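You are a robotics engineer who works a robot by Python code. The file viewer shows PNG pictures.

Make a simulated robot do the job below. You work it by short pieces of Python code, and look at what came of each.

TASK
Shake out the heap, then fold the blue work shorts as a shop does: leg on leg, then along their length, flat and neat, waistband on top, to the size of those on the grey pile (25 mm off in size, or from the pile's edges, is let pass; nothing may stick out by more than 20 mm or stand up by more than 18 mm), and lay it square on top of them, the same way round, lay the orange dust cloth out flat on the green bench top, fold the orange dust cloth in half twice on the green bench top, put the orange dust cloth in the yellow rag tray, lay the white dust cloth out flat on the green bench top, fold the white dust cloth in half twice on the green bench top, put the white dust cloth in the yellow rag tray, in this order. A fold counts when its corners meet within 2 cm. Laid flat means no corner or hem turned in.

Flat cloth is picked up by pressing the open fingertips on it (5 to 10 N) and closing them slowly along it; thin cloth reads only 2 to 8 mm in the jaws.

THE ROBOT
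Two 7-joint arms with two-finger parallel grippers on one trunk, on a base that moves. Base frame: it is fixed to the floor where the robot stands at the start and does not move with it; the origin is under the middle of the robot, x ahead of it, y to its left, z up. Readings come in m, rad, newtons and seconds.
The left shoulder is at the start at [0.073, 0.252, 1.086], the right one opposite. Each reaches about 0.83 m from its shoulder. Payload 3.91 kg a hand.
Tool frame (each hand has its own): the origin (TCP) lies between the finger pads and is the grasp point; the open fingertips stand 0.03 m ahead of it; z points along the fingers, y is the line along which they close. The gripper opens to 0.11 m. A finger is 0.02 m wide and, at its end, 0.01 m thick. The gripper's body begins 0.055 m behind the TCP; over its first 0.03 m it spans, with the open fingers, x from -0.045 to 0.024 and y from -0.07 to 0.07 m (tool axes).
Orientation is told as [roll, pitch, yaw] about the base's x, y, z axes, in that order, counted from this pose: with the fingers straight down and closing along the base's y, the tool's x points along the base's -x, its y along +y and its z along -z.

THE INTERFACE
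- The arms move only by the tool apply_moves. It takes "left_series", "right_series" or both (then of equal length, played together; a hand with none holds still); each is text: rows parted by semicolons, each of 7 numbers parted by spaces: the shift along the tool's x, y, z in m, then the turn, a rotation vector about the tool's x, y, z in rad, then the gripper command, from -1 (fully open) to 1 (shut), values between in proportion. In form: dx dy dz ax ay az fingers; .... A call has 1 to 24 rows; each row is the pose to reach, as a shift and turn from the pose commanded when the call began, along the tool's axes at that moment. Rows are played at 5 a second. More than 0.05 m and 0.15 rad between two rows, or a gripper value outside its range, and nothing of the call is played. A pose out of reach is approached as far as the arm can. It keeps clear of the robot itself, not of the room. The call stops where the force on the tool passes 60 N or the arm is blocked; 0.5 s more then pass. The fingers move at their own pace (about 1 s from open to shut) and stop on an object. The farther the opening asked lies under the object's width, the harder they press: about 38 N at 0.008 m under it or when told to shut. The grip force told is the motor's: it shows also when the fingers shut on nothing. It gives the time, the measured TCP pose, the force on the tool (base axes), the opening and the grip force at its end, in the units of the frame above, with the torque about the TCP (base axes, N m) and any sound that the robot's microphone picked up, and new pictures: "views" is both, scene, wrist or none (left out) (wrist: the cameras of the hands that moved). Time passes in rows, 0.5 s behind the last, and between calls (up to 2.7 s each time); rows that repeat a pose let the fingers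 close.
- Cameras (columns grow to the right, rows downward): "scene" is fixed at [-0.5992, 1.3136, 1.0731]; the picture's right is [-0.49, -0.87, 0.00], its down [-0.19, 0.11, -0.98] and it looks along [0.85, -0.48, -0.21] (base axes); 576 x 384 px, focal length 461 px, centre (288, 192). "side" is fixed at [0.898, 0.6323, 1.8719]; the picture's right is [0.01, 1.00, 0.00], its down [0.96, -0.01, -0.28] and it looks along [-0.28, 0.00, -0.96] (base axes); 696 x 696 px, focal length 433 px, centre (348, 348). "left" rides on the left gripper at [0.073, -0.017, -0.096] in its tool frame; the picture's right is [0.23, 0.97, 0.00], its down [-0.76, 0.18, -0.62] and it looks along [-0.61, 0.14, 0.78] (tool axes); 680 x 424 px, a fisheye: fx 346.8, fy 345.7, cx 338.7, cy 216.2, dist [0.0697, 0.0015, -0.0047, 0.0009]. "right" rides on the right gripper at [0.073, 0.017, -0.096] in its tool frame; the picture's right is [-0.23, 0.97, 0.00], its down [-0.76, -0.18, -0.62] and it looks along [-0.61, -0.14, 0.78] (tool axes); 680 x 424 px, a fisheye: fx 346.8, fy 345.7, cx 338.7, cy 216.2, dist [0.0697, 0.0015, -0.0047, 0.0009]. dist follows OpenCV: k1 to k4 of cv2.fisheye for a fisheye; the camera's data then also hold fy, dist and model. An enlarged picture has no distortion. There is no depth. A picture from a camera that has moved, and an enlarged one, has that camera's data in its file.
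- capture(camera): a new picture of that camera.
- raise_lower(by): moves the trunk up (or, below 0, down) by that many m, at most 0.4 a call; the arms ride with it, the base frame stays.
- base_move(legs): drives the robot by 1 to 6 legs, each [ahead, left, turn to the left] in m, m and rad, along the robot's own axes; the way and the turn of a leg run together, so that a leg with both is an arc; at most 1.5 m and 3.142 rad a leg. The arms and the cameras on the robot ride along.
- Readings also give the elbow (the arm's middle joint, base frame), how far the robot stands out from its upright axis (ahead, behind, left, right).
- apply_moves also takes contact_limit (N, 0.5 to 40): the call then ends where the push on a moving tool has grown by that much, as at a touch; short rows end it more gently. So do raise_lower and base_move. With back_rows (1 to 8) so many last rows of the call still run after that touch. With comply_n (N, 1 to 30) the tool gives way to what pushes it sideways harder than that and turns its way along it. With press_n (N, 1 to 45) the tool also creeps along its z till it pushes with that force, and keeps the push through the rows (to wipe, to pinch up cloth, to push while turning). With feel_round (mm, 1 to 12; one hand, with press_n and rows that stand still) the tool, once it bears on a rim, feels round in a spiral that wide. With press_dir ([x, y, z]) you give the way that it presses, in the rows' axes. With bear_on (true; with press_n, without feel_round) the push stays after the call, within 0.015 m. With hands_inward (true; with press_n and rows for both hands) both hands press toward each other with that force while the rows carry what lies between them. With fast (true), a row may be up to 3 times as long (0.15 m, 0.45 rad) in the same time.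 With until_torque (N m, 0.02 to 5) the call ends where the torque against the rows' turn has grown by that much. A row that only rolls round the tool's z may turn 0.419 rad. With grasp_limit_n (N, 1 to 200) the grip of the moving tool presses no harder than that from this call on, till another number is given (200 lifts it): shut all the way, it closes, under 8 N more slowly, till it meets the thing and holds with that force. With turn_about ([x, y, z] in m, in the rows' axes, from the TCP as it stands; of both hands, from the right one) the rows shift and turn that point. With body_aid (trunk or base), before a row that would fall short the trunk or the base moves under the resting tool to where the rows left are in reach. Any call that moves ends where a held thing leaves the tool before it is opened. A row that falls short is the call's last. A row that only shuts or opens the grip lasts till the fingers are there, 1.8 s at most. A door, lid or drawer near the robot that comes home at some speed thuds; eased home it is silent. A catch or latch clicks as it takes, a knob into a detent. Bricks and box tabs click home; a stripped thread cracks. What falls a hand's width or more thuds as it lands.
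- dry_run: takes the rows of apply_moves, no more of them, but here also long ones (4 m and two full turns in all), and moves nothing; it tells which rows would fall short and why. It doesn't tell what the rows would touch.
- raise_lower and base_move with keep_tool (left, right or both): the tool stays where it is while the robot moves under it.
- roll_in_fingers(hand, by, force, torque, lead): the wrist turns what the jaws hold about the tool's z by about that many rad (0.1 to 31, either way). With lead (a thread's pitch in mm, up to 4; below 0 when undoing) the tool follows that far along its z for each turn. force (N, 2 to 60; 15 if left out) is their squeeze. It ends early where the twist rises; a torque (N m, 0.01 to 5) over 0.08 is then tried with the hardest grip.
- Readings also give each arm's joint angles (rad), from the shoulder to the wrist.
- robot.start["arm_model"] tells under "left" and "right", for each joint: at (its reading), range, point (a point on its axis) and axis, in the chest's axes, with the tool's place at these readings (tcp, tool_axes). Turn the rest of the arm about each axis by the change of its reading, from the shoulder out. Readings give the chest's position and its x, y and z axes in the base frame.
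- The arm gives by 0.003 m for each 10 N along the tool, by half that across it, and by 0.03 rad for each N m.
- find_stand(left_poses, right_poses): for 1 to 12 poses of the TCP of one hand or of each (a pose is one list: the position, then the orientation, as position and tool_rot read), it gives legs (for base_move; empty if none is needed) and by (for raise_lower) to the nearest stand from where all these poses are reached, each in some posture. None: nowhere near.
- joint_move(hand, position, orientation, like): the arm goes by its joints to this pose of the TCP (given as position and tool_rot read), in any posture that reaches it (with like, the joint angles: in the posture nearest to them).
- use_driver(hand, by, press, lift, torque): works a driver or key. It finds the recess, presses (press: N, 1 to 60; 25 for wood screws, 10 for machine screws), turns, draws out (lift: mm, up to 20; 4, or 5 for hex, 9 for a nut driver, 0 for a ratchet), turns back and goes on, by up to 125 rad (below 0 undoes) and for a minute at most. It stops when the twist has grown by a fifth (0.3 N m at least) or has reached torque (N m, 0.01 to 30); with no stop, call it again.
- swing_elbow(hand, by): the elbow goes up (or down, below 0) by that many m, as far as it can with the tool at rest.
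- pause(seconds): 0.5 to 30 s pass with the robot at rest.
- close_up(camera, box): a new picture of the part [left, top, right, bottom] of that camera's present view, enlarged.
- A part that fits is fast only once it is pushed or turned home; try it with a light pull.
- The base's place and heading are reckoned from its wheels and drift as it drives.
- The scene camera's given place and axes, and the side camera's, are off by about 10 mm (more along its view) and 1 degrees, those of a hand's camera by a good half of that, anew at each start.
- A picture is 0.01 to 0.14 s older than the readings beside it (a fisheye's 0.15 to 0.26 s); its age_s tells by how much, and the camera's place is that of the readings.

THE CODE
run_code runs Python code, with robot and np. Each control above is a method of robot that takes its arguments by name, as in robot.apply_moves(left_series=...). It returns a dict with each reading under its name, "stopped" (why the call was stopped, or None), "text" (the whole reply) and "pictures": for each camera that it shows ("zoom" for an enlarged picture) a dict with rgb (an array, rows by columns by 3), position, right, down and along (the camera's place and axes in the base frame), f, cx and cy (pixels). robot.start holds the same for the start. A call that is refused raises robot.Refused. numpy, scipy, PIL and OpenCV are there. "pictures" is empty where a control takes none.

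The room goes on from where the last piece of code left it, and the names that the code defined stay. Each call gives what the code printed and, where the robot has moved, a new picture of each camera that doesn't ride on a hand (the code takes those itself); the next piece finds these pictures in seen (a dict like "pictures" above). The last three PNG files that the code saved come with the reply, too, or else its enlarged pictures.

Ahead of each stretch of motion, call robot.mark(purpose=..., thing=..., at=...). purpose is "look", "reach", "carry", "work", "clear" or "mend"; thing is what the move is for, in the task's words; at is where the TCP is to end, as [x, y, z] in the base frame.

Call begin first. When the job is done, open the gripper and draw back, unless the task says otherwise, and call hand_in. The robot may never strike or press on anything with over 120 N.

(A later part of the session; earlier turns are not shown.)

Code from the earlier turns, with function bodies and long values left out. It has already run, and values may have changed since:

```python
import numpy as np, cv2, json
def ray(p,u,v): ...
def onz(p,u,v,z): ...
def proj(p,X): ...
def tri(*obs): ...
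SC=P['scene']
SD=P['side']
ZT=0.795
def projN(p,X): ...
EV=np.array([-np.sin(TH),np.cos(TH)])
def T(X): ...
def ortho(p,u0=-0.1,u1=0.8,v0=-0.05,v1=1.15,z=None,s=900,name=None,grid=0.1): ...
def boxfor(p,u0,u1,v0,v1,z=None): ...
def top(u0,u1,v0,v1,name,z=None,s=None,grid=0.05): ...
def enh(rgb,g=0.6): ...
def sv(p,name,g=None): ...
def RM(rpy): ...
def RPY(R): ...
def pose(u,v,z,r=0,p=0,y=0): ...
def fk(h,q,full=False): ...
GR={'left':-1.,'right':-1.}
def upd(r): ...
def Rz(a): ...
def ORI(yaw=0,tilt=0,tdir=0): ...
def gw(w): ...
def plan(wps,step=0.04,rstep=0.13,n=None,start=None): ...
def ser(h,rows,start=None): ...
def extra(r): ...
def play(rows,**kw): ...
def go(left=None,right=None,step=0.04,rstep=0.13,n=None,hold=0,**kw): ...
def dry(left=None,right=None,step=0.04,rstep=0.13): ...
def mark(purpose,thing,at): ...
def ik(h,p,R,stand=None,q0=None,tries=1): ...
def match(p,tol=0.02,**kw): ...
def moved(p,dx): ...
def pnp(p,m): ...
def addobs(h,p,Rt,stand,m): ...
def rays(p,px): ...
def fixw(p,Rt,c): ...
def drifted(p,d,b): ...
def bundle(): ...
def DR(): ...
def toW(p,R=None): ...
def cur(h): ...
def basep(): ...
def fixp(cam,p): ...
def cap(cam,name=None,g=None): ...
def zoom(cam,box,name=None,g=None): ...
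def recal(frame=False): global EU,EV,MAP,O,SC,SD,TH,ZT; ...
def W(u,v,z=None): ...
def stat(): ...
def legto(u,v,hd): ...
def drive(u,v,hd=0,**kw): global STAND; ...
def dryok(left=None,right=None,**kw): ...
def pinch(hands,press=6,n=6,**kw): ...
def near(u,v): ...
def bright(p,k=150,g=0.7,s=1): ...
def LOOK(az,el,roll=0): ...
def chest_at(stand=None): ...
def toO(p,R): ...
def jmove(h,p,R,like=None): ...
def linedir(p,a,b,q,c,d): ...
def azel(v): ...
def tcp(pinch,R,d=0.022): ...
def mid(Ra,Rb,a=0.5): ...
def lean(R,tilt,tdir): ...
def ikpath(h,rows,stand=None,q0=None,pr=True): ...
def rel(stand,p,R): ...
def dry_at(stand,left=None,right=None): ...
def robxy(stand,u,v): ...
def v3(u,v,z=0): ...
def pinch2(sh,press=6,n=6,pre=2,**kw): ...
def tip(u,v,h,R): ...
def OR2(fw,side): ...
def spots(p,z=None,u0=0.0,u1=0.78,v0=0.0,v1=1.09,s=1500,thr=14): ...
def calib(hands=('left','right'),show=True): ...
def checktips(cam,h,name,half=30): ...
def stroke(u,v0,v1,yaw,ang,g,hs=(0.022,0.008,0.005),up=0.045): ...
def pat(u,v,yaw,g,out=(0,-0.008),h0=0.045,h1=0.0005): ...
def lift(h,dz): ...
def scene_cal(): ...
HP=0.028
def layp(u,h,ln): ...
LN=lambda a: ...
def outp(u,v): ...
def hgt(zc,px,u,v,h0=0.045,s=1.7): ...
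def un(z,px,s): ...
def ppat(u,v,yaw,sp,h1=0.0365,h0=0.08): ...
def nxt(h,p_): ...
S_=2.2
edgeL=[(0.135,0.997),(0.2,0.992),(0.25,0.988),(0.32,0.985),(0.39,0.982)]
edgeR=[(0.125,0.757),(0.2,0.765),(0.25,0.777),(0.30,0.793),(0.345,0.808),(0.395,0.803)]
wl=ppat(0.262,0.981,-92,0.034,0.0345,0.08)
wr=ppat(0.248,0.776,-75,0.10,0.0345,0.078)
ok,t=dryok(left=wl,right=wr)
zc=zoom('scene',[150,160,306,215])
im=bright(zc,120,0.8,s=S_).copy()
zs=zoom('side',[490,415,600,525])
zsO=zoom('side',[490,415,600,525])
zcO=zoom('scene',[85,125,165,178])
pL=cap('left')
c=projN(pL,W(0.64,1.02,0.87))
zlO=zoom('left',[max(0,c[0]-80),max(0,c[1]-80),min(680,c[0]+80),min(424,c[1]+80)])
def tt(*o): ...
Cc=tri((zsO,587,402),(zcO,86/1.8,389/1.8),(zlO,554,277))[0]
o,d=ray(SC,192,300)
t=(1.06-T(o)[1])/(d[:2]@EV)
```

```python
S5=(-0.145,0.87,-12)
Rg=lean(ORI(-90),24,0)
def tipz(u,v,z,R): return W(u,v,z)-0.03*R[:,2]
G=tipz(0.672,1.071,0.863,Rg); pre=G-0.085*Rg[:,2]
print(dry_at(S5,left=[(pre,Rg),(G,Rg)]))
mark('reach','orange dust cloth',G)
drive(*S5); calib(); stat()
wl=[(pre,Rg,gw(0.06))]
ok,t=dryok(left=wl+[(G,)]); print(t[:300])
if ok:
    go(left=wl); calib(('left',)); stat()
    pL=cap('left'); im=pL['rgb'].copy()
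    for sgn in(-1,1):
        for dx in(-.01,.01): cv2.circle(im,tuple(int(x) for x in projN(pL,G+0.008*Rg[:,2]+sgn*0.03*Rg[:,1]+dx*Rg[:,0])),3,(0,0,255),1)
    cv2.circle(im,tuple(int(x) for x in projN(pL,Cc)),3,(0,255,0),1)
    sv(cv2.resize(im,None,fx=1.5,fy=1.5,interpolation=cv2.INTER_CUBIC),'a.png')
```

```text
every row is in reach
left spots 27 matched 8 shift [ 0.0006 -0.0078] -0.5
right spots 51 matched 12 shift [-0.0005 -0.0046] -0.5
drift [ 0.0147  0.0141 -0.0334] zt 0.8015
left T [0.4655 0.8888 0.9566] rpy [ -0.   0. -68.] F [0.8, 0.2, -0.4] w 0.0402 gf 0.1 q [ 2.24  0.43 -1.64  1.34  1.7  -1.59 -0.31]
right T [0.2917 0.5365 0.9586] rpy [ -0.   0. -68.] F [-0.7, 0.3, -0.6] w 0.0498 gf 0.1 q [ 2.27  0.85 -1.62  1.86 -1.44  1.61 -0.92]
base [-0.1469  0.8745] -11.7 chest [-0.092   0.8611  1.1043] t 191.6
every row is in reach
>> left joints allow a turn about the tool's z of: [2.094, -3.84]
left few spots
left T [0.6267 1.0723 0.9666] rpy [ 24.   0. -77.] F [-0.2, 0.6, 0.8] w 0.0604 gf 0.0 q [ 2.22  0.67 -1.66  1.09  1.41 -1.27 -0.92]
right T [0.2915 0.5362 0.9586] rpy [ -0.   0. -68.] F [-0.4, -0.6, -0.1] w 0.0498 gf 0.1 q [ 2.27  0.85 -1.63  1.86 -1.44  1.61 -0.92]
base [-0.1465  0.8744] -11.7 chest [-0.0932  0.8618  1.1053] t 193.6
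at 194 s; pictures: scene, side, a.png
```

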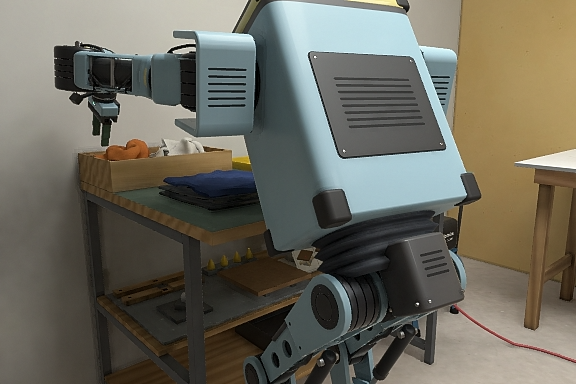

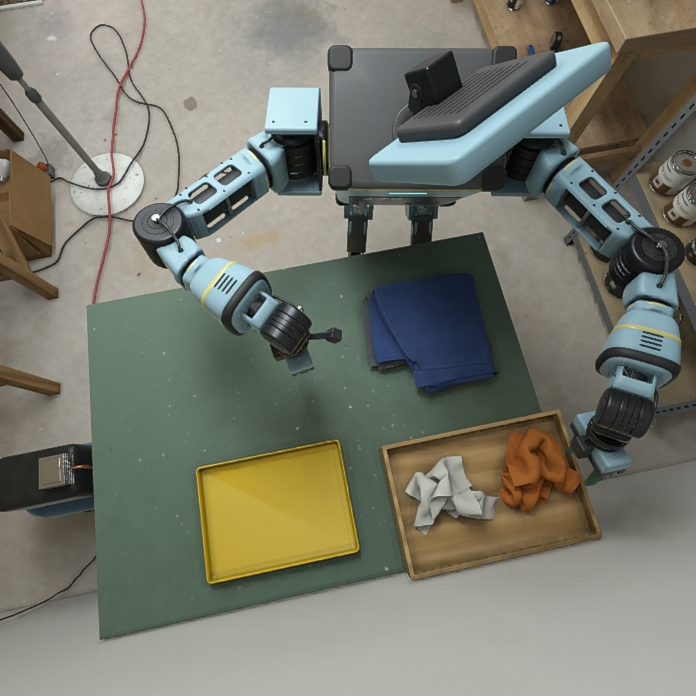

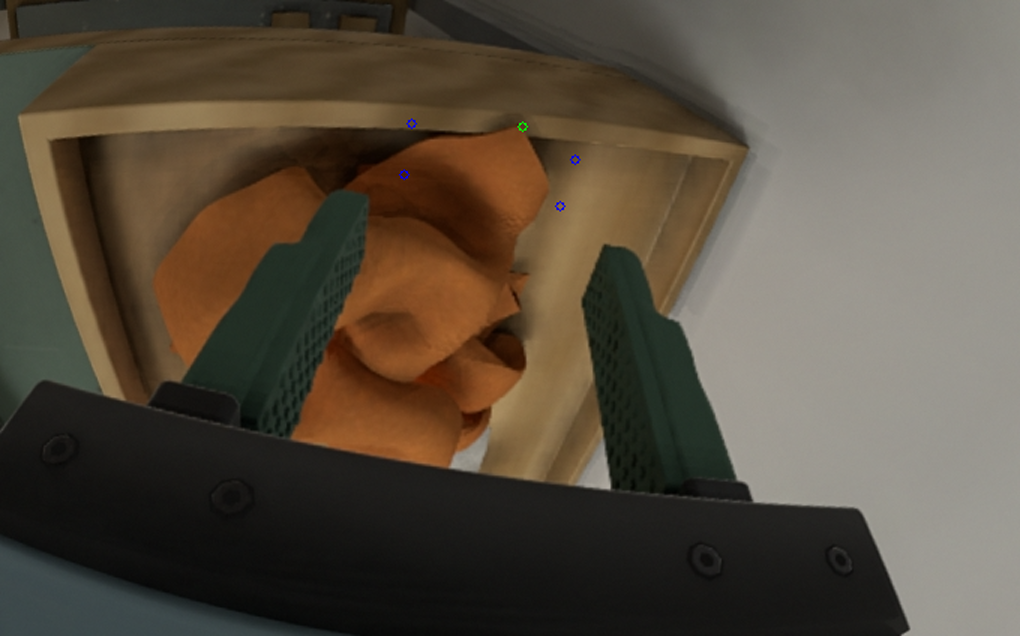

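```python
z1=zoom('left',[230,60,400,200]); sv(bright(z1,170,0.8,1.3),'a.png')
def edge3d(pa,A,pb,B,n=6):
    """polyline A in pa matched to polyline B in pb by epipolar search"""
    B=np.array(B,float); t=np.linspace(0,len(B)-1,200); Bd=np.stack([np.interp(t,range(len(B)),B[:,k]) for k in(0,1)],1); out=[]
    for a in A:
        es=[tri((pa,*a),(pb,*b)) for b in Bd]; i=int(np.argmin([e[1][0] for e in es])); out.append(np.r_[T(es[i][0]),es[i][1][0]])
    return np.array(out)
print(edge3d(zsO,[(587,402),(560,372),(525,345),(490,327)],pL,np.array([(522,127),(470,137),(430,140),(385,162),(355,180)])/1.5))
print(edge3d(zsO,[(560,437),(530,473),(503,498)],pL,np.array([(522,127),(535,150),(548,190),(520,235)])/1.5))
print(edge3d(zsO,[(560,372),(525,345),(490,327)],zlO,[(554,277),(490,255),(430,228),(378,223)]))
print(edge3d(zsO,[(560,437),(530,473),(503,498)],zlO,[(554,277),(500,300),(440,322)]))
```

```text
[[0.6659 1.0919 0.8965 0.0006]
 [0.6555 1.0877 0.8941 0.0001]
 [0.6453 1.0824 0.887  0.    ]
 [0.6379 1.0764 0.8787 0.    ]]
[[0.6753 1.0783 0.8986 0.    ]
 [0.6849 1.067  0.8929 0.0003]
 [0.6927 1.0609 0.8809 0.0001]]
[[0.6557 1.0885 0.8925 0.    ]
 [0.6454 1.083  0.8857 0.    ]
 [0.6381 1.0773 0.8769 0.    ]]
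[[0.6761 1.0816 0.892  0.    ]
 [0.6857 1.0692 0.8887 0.    ]
 [0.692  1.0584 0.8863 0.    ]]
at 194 s; pictures: a.png
```

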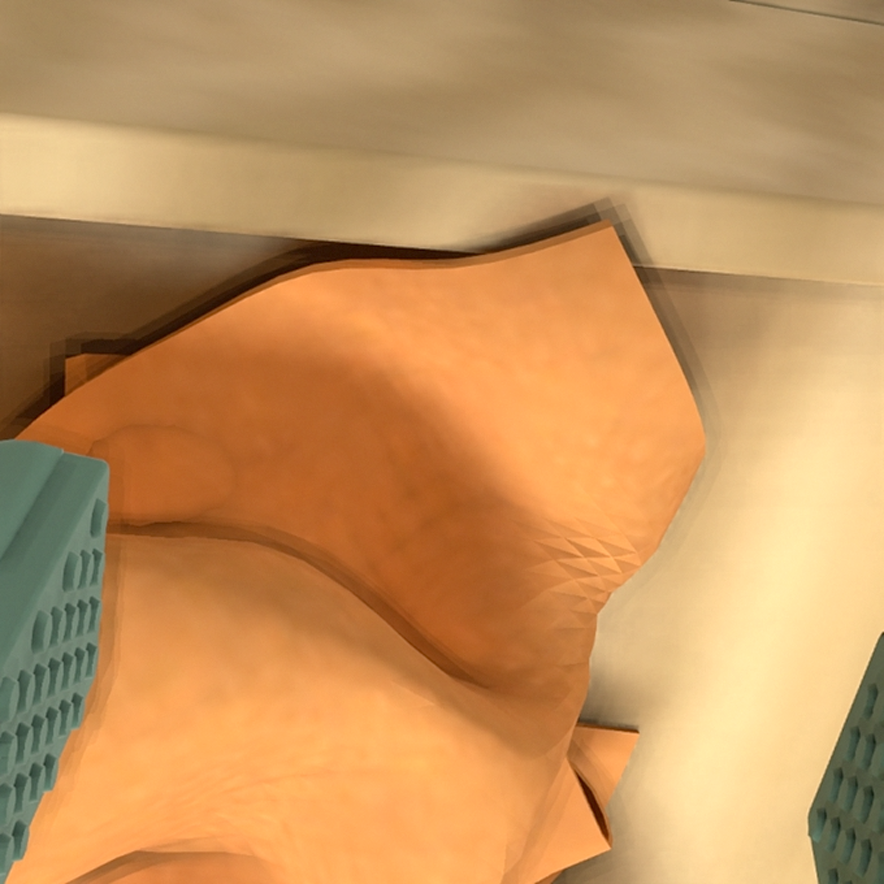

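```python
G=tipz(0.677,1.071,0.859,Rg)
go(left=[(G-0.045*Rg[:,2],Rg,gw(0.076))])
r=go(left=[(G,Rg)],contact_limit=6,step=0.015); stat()
pL=cap('left'); sv(bright(pL,170,0.8,1.3),'a.png')
```

```text
>> left joints allow a turn about the tool's z of: [1.92, -4.014]
>> left joints allow a turn about the tool's z of: [1.92, -4.014] | stopped in row 3 (left hand): the force on the tool changed by as much as was asked; the commanded pose now lies on the row's line, as far along as the tool got
STOPPED stopped in row 3 (left hand): the force on the tool changed by as much as was asked; the commanded pose now lies on the row's line, as far along as the tool got
left T [0.6541 1.0709 0.9126] rpy [ 24.  -0. -77.] F [-0.6, 0.3, -0.1] w 0.0763 gf 0.1 q [ 2.11  0.59 -1.64  0.92  1.39 -1.17 -0.99]
right T [0.2914 0.5363 0.9586] rpy [ -0.   0. -68.] F [0.3, -0.2, -0.8] w 0.0498 gf 0.0 q [ 2.27  0.85 -1.63  1.86 -1.44  1.61 -0.92]
base [-0.1465  0.8744] -11.7 chest [-0.0931  0.8619  1.1053] t 196.2
at 196 s; pictures: scene, side, a.png
```

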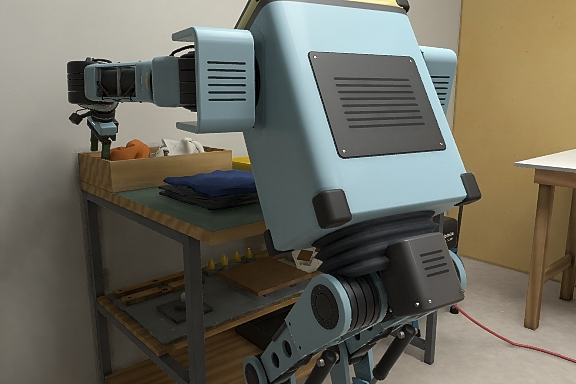

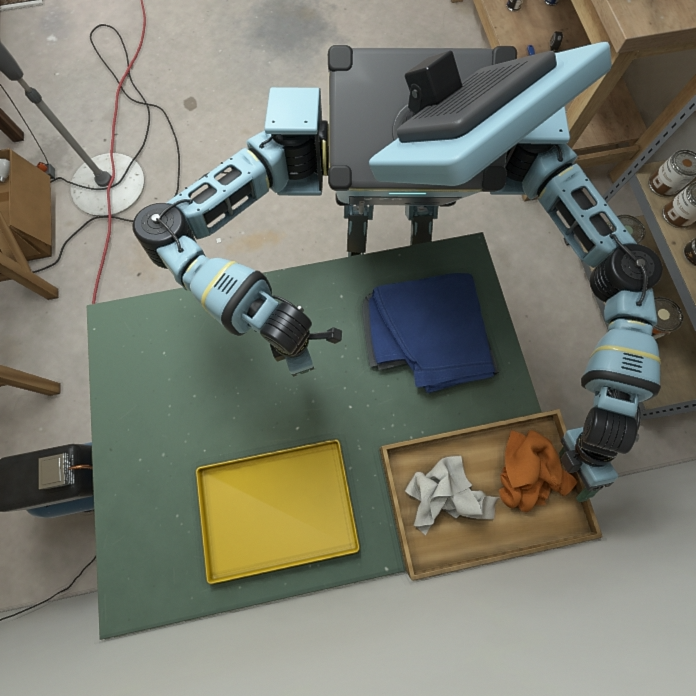

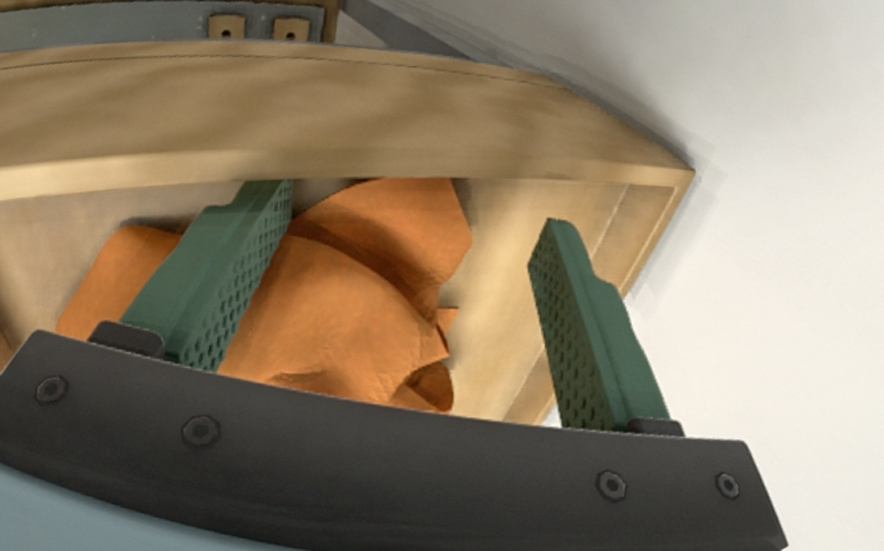

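```python
zs1=zoom('side',[490,415,610,535]); sv(zs1,'a.png')
z1=zoom('left',[200,100,420,300]); sv(bright(z1,170,0.8,1.2),'b.png')
zc1=zoom('scene',[75,115,165,175]); sv(cv2.resize(zc1['rgb'],None,fx=1.7,fy=1.7,interpolation=cv2.INTER_CUBIC),'c.png')
```

```text
at 196 s; pictures: a.png, b.png, c.png
```

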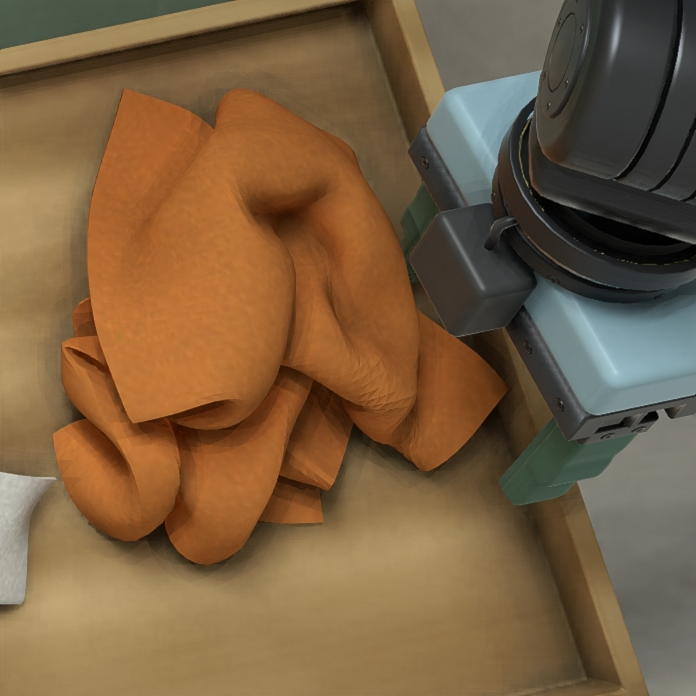

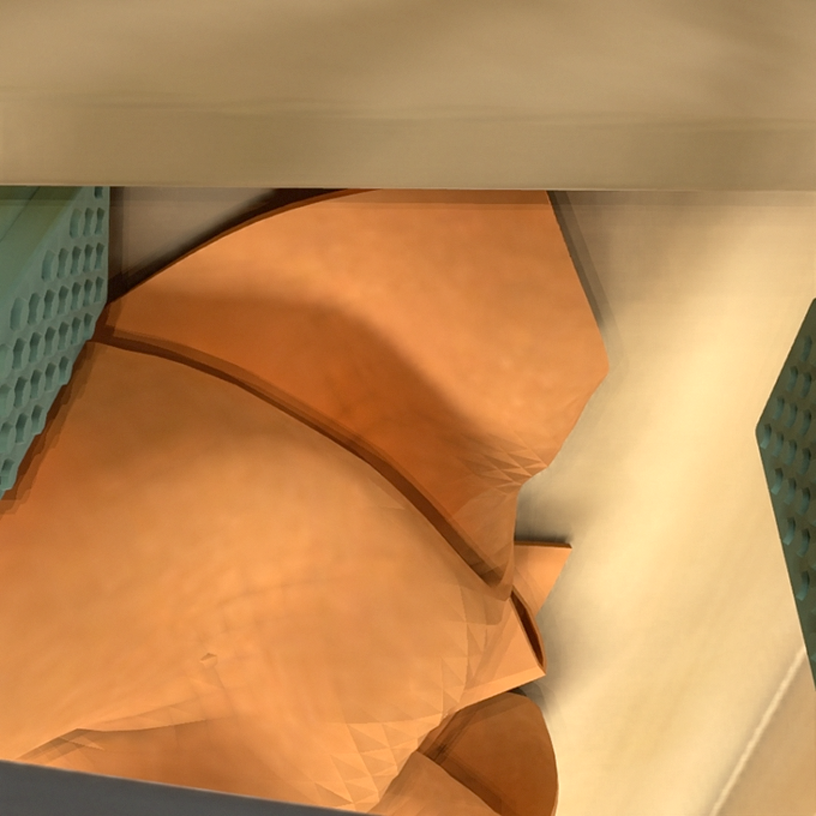

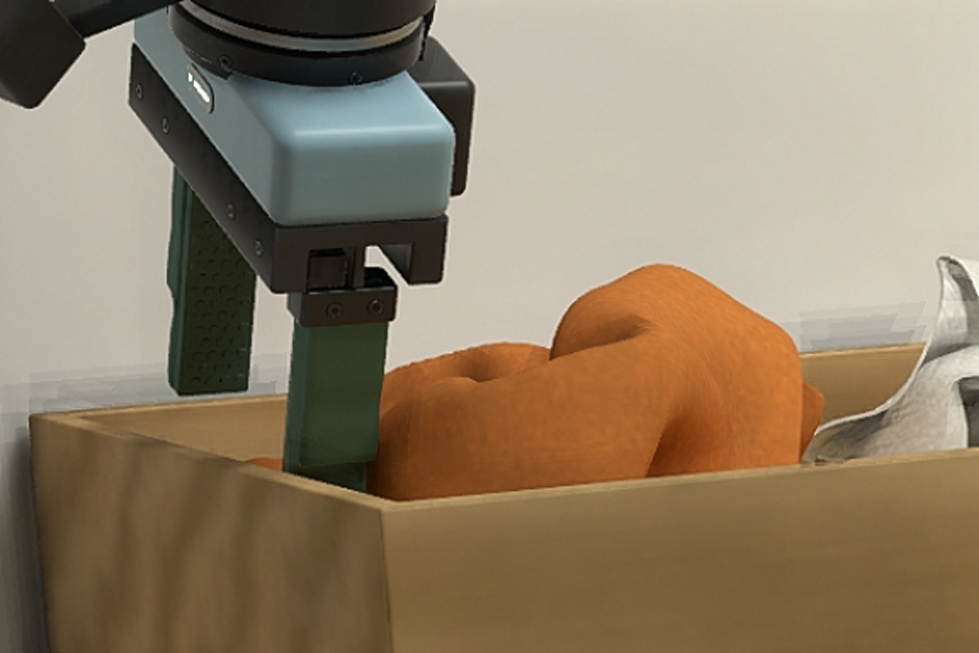

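```python
print(tt((zs1,428,470),(z1,607/1.2,372/1.2)))
print(edge3d(zs1,[(480,418),(455,445)],z1,np.array([(548,190),(580,290),(607,372)])/1.2))
print(edge3d(zs1,[(465,343),(440,325),(420,312)],z1,np.array([(380,188),(300,205),(200,250),(108,305)])/1.2))
for z in(0.86,0.87,0.88): print(T(onz(zs1,508,388,z)))
print(tt((zs1,375,430),(z1,500/1.2,598/1.2)), tt((zs1,323,522),(z1,571/1.2,545/1.2)))
p,R=cur('left'); print('tips',T(p+0.03*R[:,2]-0.038*R[:,1]),T(p+0.03*R[:,2]+0.038*R[:,1]))
```

```text
(array([0.6967, 1.0497, 0.8757]), array([0.0001, 0.0001]))
[[0.6811 1.0688 0.8894 0.    ]
 [0.6887 1.0579 0.8861 0.0001]]
[[0.6555 1.0783 0.8768 0.    ]
 [0.6477 1.0731 0.8726 0.    ]
 [0.6418 1.0682 0.8703 0.    ]]
[0.6764 1.0971 0.86  ]
[0.6752 1.0922 0.87  ]
[0.674  1.0873 0.88  ]
(array([0.677 , 1.0268, 0.8945]), array([0.0002, 0.0002])) (array([0.7071, 1.0075, 0.8689]), array([0.0008, 0.0008]))
tips [0.6317 1.0709 0.8696] [0.701  1.0708 0.9008]
at 196 s; pictures: none, as the robot has not moved
```

```python
ZB=0.8655
for ln in(8,11,14,17):
    Rg=lean(ORI(-90),ln,0); s=np.sin(np.radians(ln)); w=0.058
    G0=tipz(0.667,1.070,ZB+0.001+(w/2+0.01)*s,Rg); G1=tipz(0.667,1.070,ZB+0.0005+0.012*s,Rg)
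    wl=[(G0+[0,0,0.008],Rg,gw(w)),(G0,Rg)]
    ok,t=dryok(left=wl+[(G1,)]); print(ln,t[:80])
    if ok: break
if ok:
    mark('reach','orange dust cloth',G1)
    go(left=wl,step=0.012,rstep=0.08); stat()
    pL=cap('left'); sv(bright(pL,170,0.8,1.3),'a.png')
    zs1=zoom('side',[530,455,610,535]); sv(zs1,'b.png')
```

```text
8 left hand would fall short: row 3, 4 (row 3: the arm is stretched; short by 0.00
11 left hand would fall short: row 3 (row 3: the arm is stretched; short by 0.011 m
14 every row is in reach
>> left joints allow a turn about the tool's z of: [1.745, -4.189]
left T [0.6581 1.0704 0.9048] rpy [ 14.   0. -76.] F [0.2, -0.5, 1.5] w 0.0579 gf 0.0 q [ 2.09  0.36 -1.58  0.43  1.51 -1.33 -1.28]
right T [0.2913 0.5367 0.9589] rpy [ -0.  -0. -68.] F [-0.3, 0.0, 0.7] w 0.0498 gf 0.0 q [ 2.27  0.85 -1.63  1.86 -1.44  1.61 -0.92]
base [-0.1465  0.8745] -11.7 chest [-0.0934  0.8623  1.1054] t 197.3
at 197 s; pictures: scene, side, a.png, b.png
```

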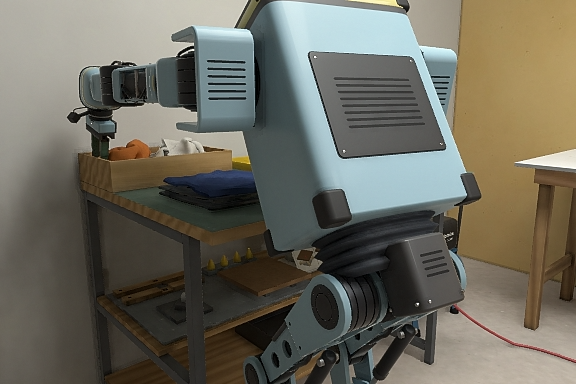

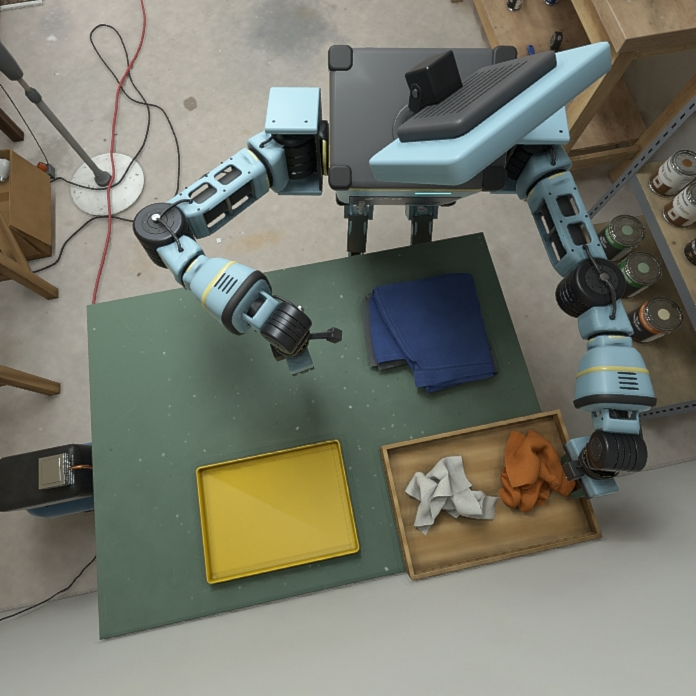

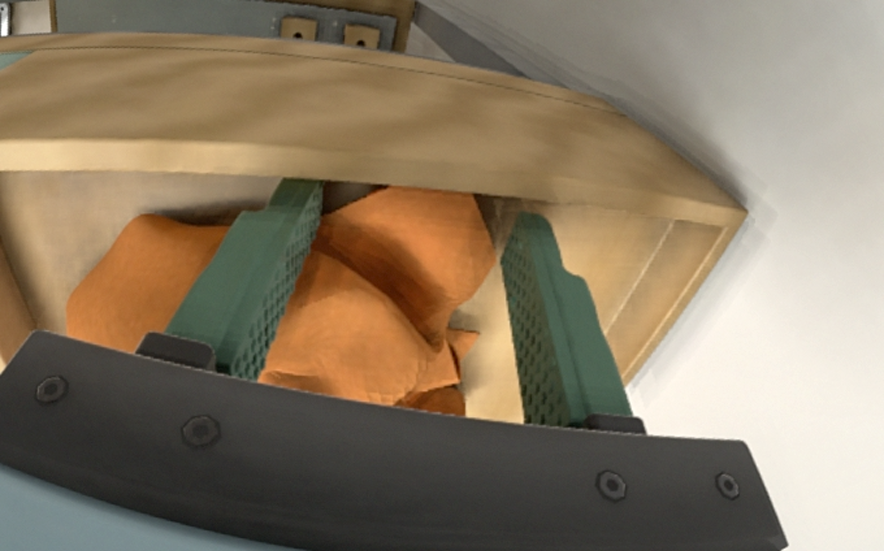

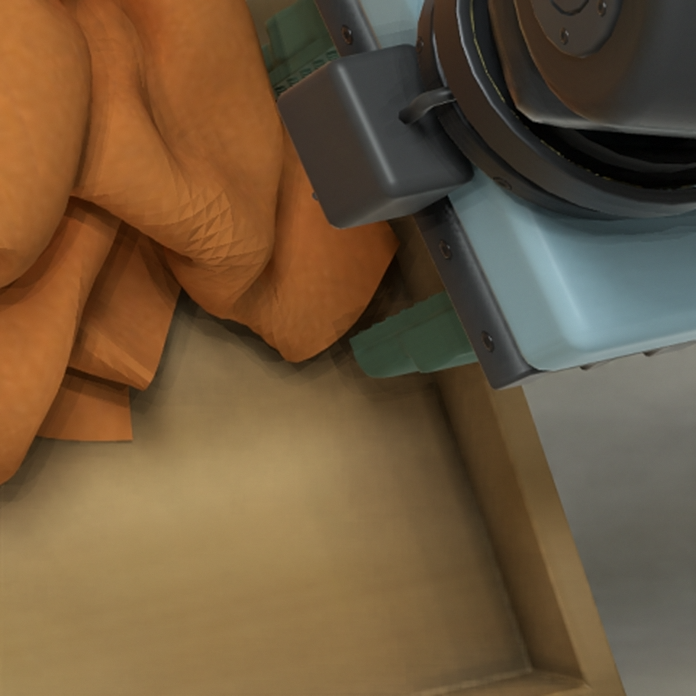

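```python
p,R=cur('left'); G1=p+(G1-G0)+[0,0,-0.0005]
g0=GR['left']; n=7
rows={'left':[(p+(G1-p)*a,Rg,g0+(1-g0)*a) for a in np.linspace(0,1,n+1)[1:]]+[(G1,Rg,1.)]*2}
mark('work','orange dust cloth',G1)
play(rows); stat()
go(left=[(tipz(0.645,1.05,0.97,lean(ORI(-90),20,0)),lean(ORI(-90),20,0))],step=0.025); stat()
pL=cap('left'); sv(bright(pL,170,0.8,1.3),'a.png')
zc1=zoom('scene',[65,85,195,175]); sv(cv2.resize(zc1['rgb'],None,fx=1.7,fy=1.7,interpolation=cv2.INTER_CUBIC),'c.png')
```

```text
>> left joints allow a turn about the tool's z of: [1.745, -4.189]
left T [0.6585 1.0681 0.8972] rpy [ 14.  -0. -77.] F [0.2, -0.2, 1.7] w 0.0003 gf 29.6 q [ 2.08  0.35 -1.58  0.41  1.51 -1.32 -1.3 ]
right T [0.2914 0.5363 0.9587] rpy [ -0.   0. -68.] F [0.2, -0.3, 0.0] w 0.0498 gf 0.2 q [ 2.27  0.85 -1.63  1.86 -1.44  1.61 -0.92]
base [-0.1465  0.8745] -11.7 chest [-0.0931  0.8619  1.1054] t 199.2
>> left joints allow a turn about the tool's z of: [1.92, -4.014]
left T [0.6348 1.0514 0.9979] rpy [ 20.   0. -77.] F [-0.1, -0.1, -0.6] w 0.0003 gf 29.7 q [ 2.22  0.55 -1.58  0.9   1.43 -1.39 -1.  ]
right T [0.2917 0.5364 0.9584] rpy [ -0.   0. -68.] F [0.4, -0.7, -0.6] w 0.0498 gf 0.0 q [ 2.26  0.85 -1.63  1.86 -1.44  1.6  -0.92]
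base [-0.1465  0.8744] -11.7 chest [-0.0932  0.8625  1.1086] t 200.8
at 201 s; pictures: scene, side, a.png, c.png
```

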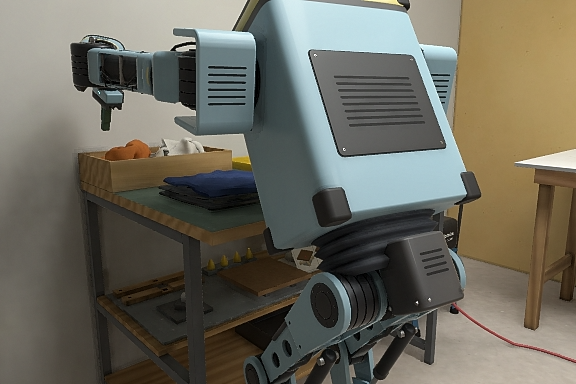

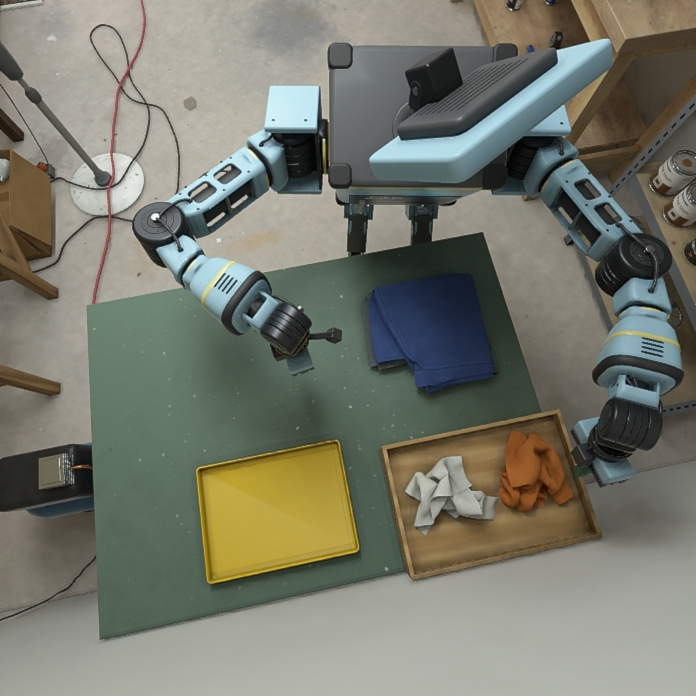

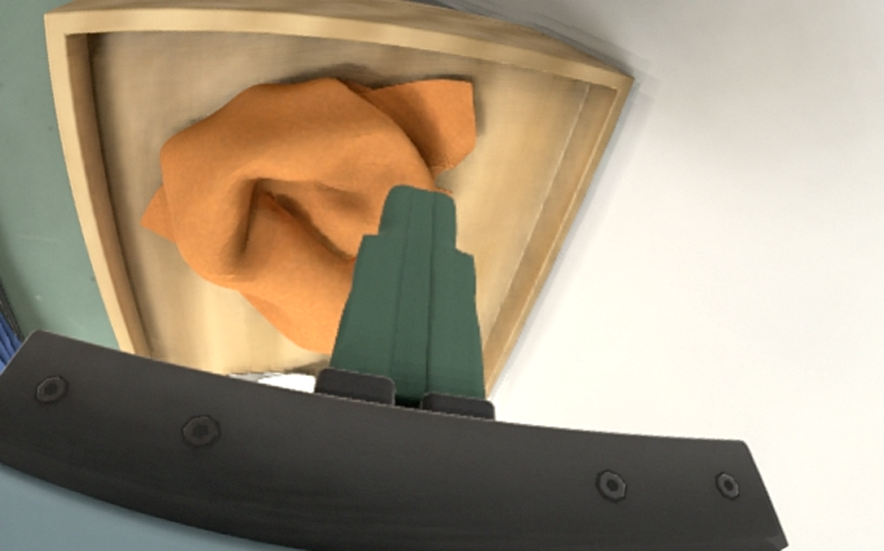

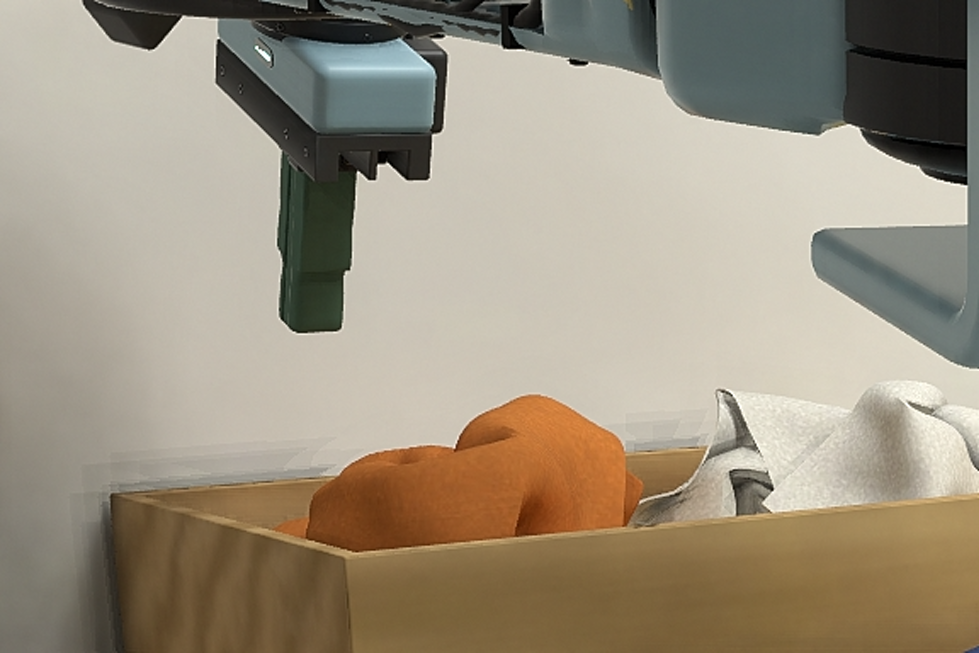

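```python
zs1=zoom('side',[490,415,600,525]); sv(zs1,'a.png')
z1=zoom('left',[90,30,400,290]); sv(bright(z1,220,1.0,1.3),'b.png')
```

```text
at 201 s; pictures: a.png, b.png
```

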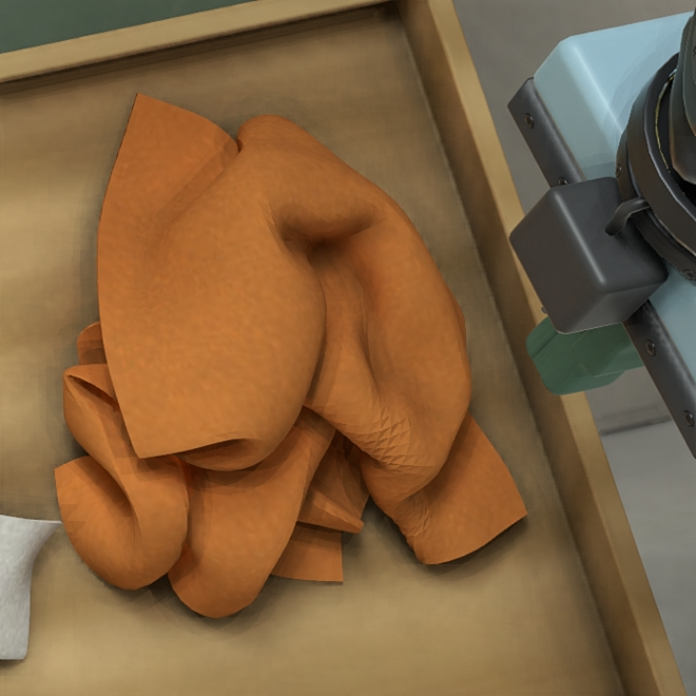

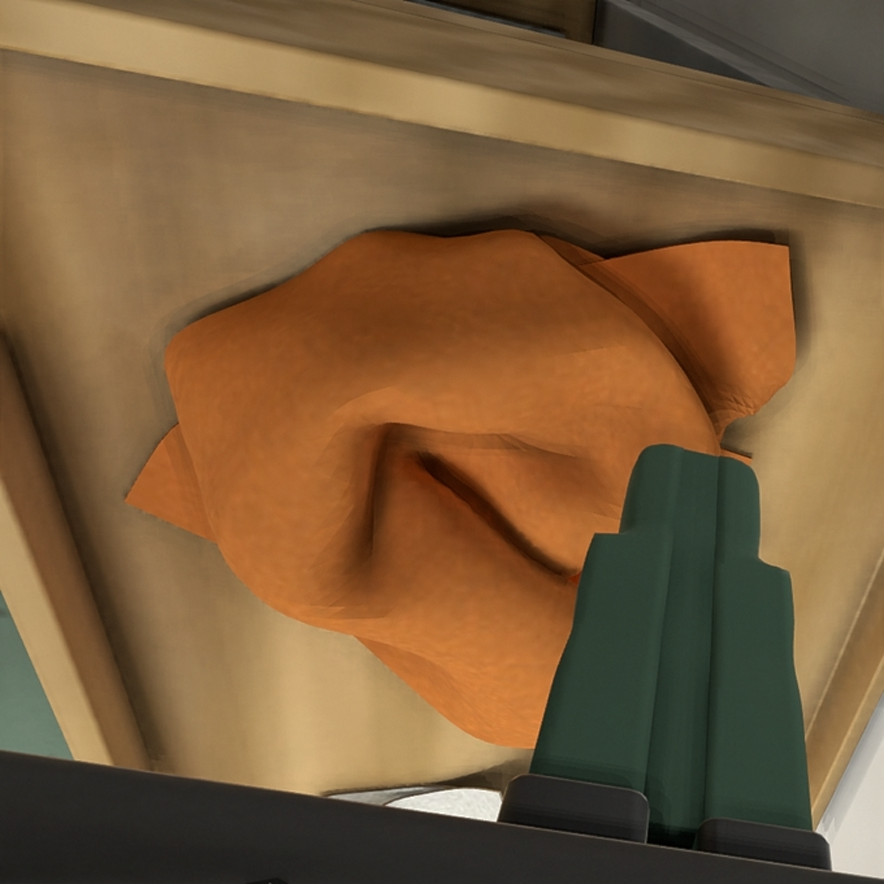

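```python
print('A',tt((zs1,137,93),(z1,125/1.3,497/1.3)))
print(edge3d(zs1,[(170,104),(205,120)],z1,np.array([(125,497),(150,458),(178,424)])/1.3))
print(edge3d(zs1,[(125,125),(113,165),(104,205)],z1,np.array([(125,497),(170,520),(218,542),(300,585)])/1.3))
print('C',tt((zs1,527,514),(z1,789/1.3,245/1.3)))
print('lobe',tt((zs1,262,116),(z1,166/1.3,352/1.3)))
print('inner floor edge',T(onz(zs1,150,72,ZB)),T(onz(zs1,150,55,0.888)))
ortho(zs1,0.51,0.63,0.91,1.04,z=0.87,s=6000,name='a.png',grid=0.01);
```

```text
A (array([0.5356, 0.9837, 0.8681]), array([0.001, 0.001]))
[[0.5426 0.9955 0.8643 0.    ]
 [0.5501 1.0051 0.8673 0.0006]]
[[0.5467 0.9753 0.8694 0.    ]
 [0.5595 0.9663 0.8708 0.    ]
 [0.5723 0.9579 0.8739 0.0001]]
C (array([0.7006, 1.0704, 0.8736]), array([0.0011, 0.0011]))
lobe (array([0.5521, 1.025 , 0.8698]), array([0.0013, 0.0013]))
inner floor edge [0.5302 0.9913 0.8655] [0.5249 0.9844 0.888 ]
at 201 s; pictures: a.png
```

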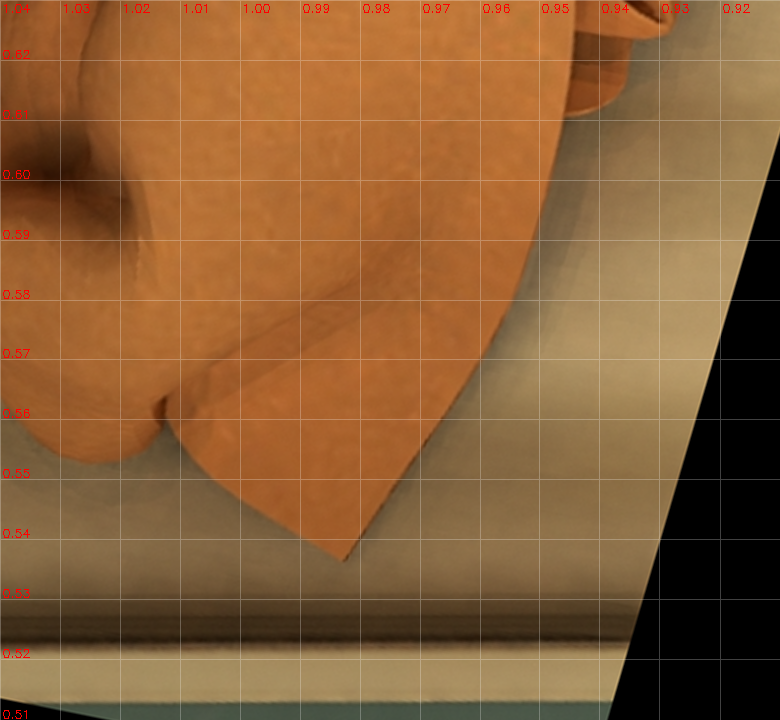

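```python
stat()
import inspect
top(0.48,0.82,0.64,1.14,'box.png',0.868)
cap('left','l.png')
cap('side','s.png')
```

```text
left T [0.6348 1.0514 0.9979] rpy [ 20.   0. -77.] F [-0.1, -0.1, -0.6] w 0.0003 gf 29.7 q [ 2.22  0.55 -1.58  0.9   1.43 -1.39 -1.  ]
right T [0.2917 0.5364 0.9584] rpy [ -0.   0. -68.] F [0.4, -0.7, -0.6] w 0.0498 gf 0.0 q [ 2.26  0.85 -1.63  1.86 -1.44  1.6  -0.92]
base [-0.1465  0.8744] -11.7 chest [-0.0932  0.8625  1.1086] t 200.8
at 201 s; pictures: box.png, l.png, s.png
```

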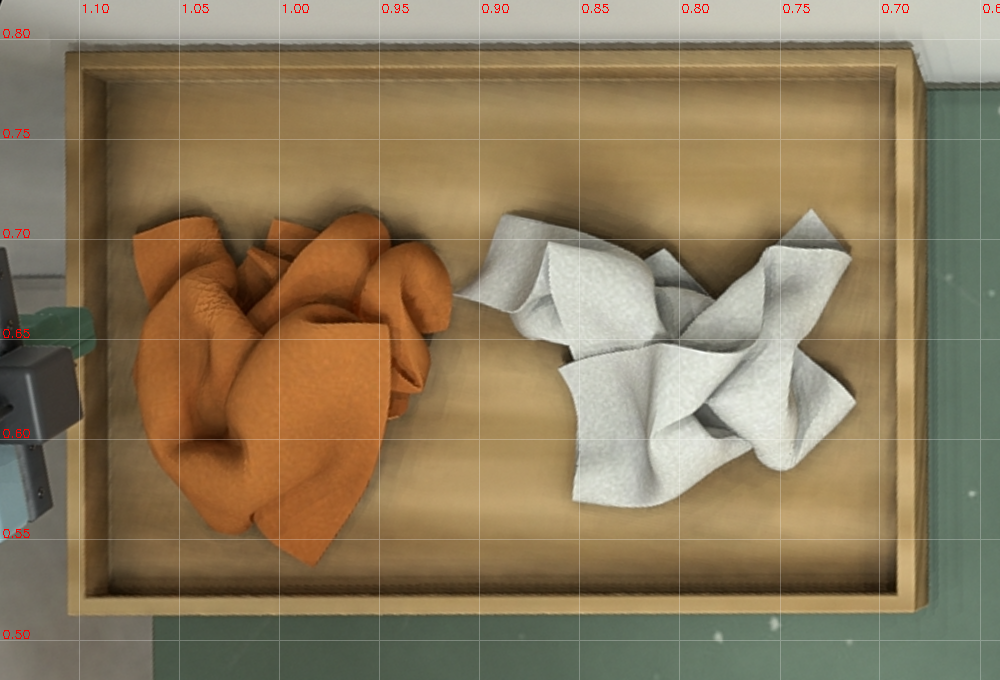

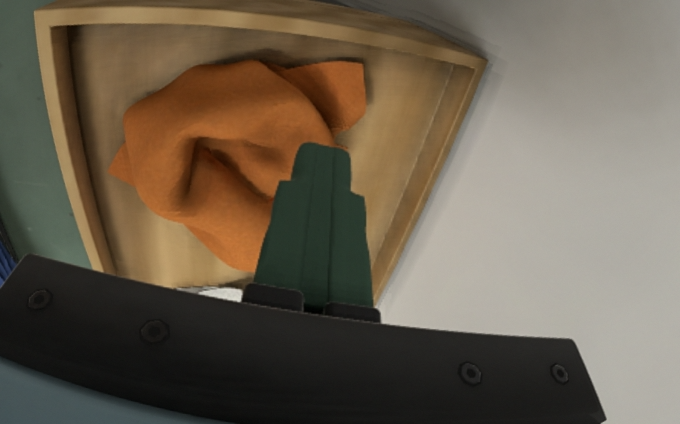

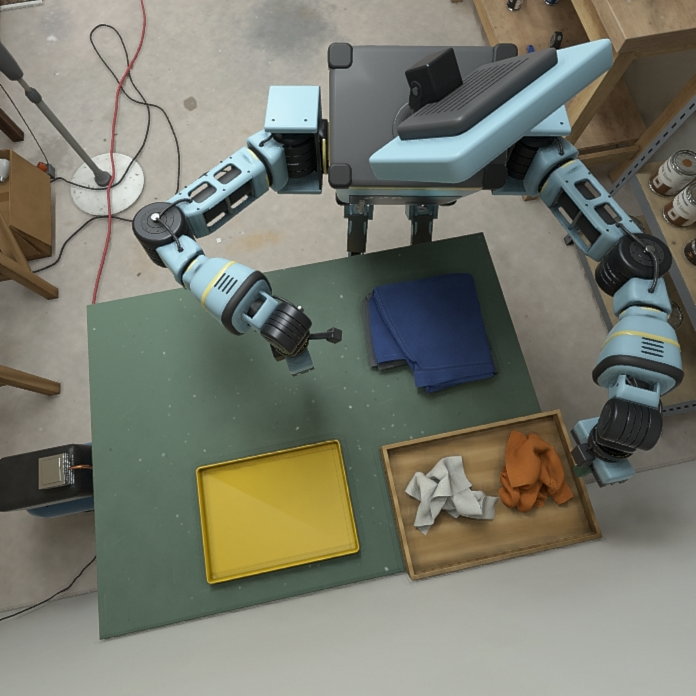

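```python
z1=zoom('side',[490,420,590,520],'z1.png')
print(projN(SC,W(0.6,0.98,0.89)))
c=projN(SC,W(0.6,0.98,0.89))
z2=zoom('scene',[c[0]-45,c[1]-30,c[0]+45,c[1]+30],'z2.png')
z3=zoom('left',[80,40,400,280],'z3.png')
```

```text
[135.4827 155.7566]
at 201 s; pictures: z1.png, z2.png, z3.png
```

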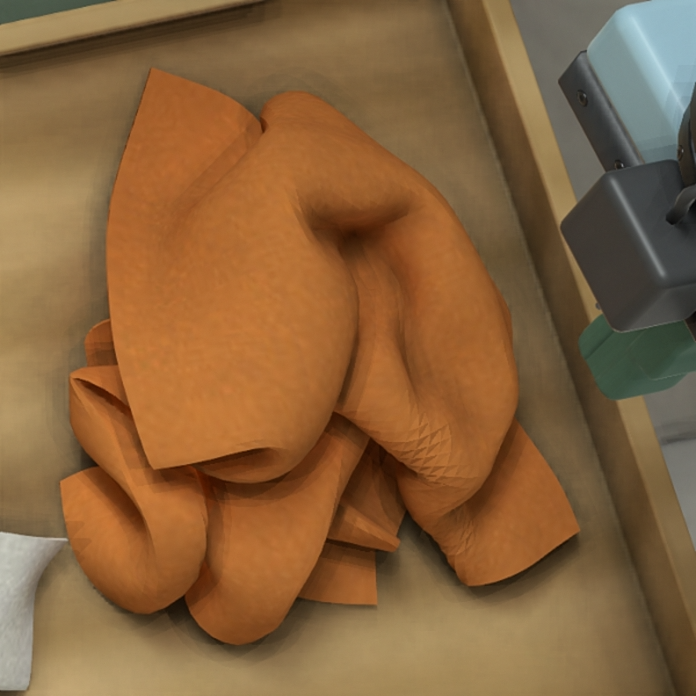

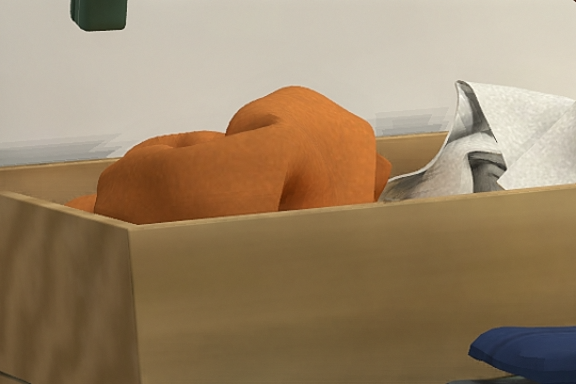

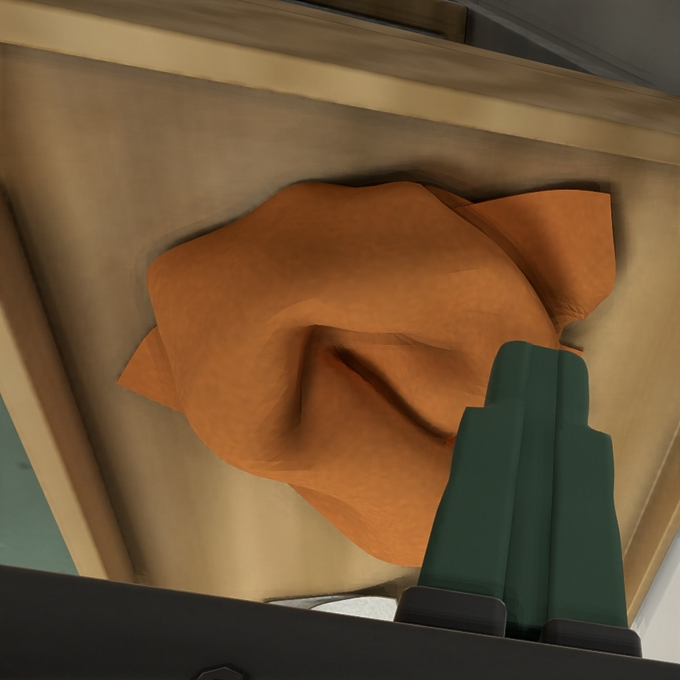

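```python
ZB=0.8655
RA=ORI(-15)
pA=tipz(0.554,0.978,ZB+0.045,RA)
p0,R0_=cur('left')
wp=[(v3(0.585,1.005,1.0),mid(R0_,RA),gw(0.02)),(pA,RA,gw(0.036))]
print(dryok(left=wp,right=None))
ok,txt=dryok(left=wp,right=None)
if ok:
    mark('reach','orange dust cloth',tipz(0.554,0.978,ZB,RA))
    go(left=wp); stat()
    pl=cap('left','l.png')
    checktips
```

```text
(False, 'left hand would fall short: row 7, 8, 9, 10, 11, 12, 13, 14, 15, 16, 17, 18 (row 7: joint 4 at its end (1 is at the shoulder); short by 0.019 m and 0.017 rad; another posture of the arm reaches the last pose; with body_aid the robot looks for a place from which the rows are in reach)')
at 201 s; pictures: scene, side
```

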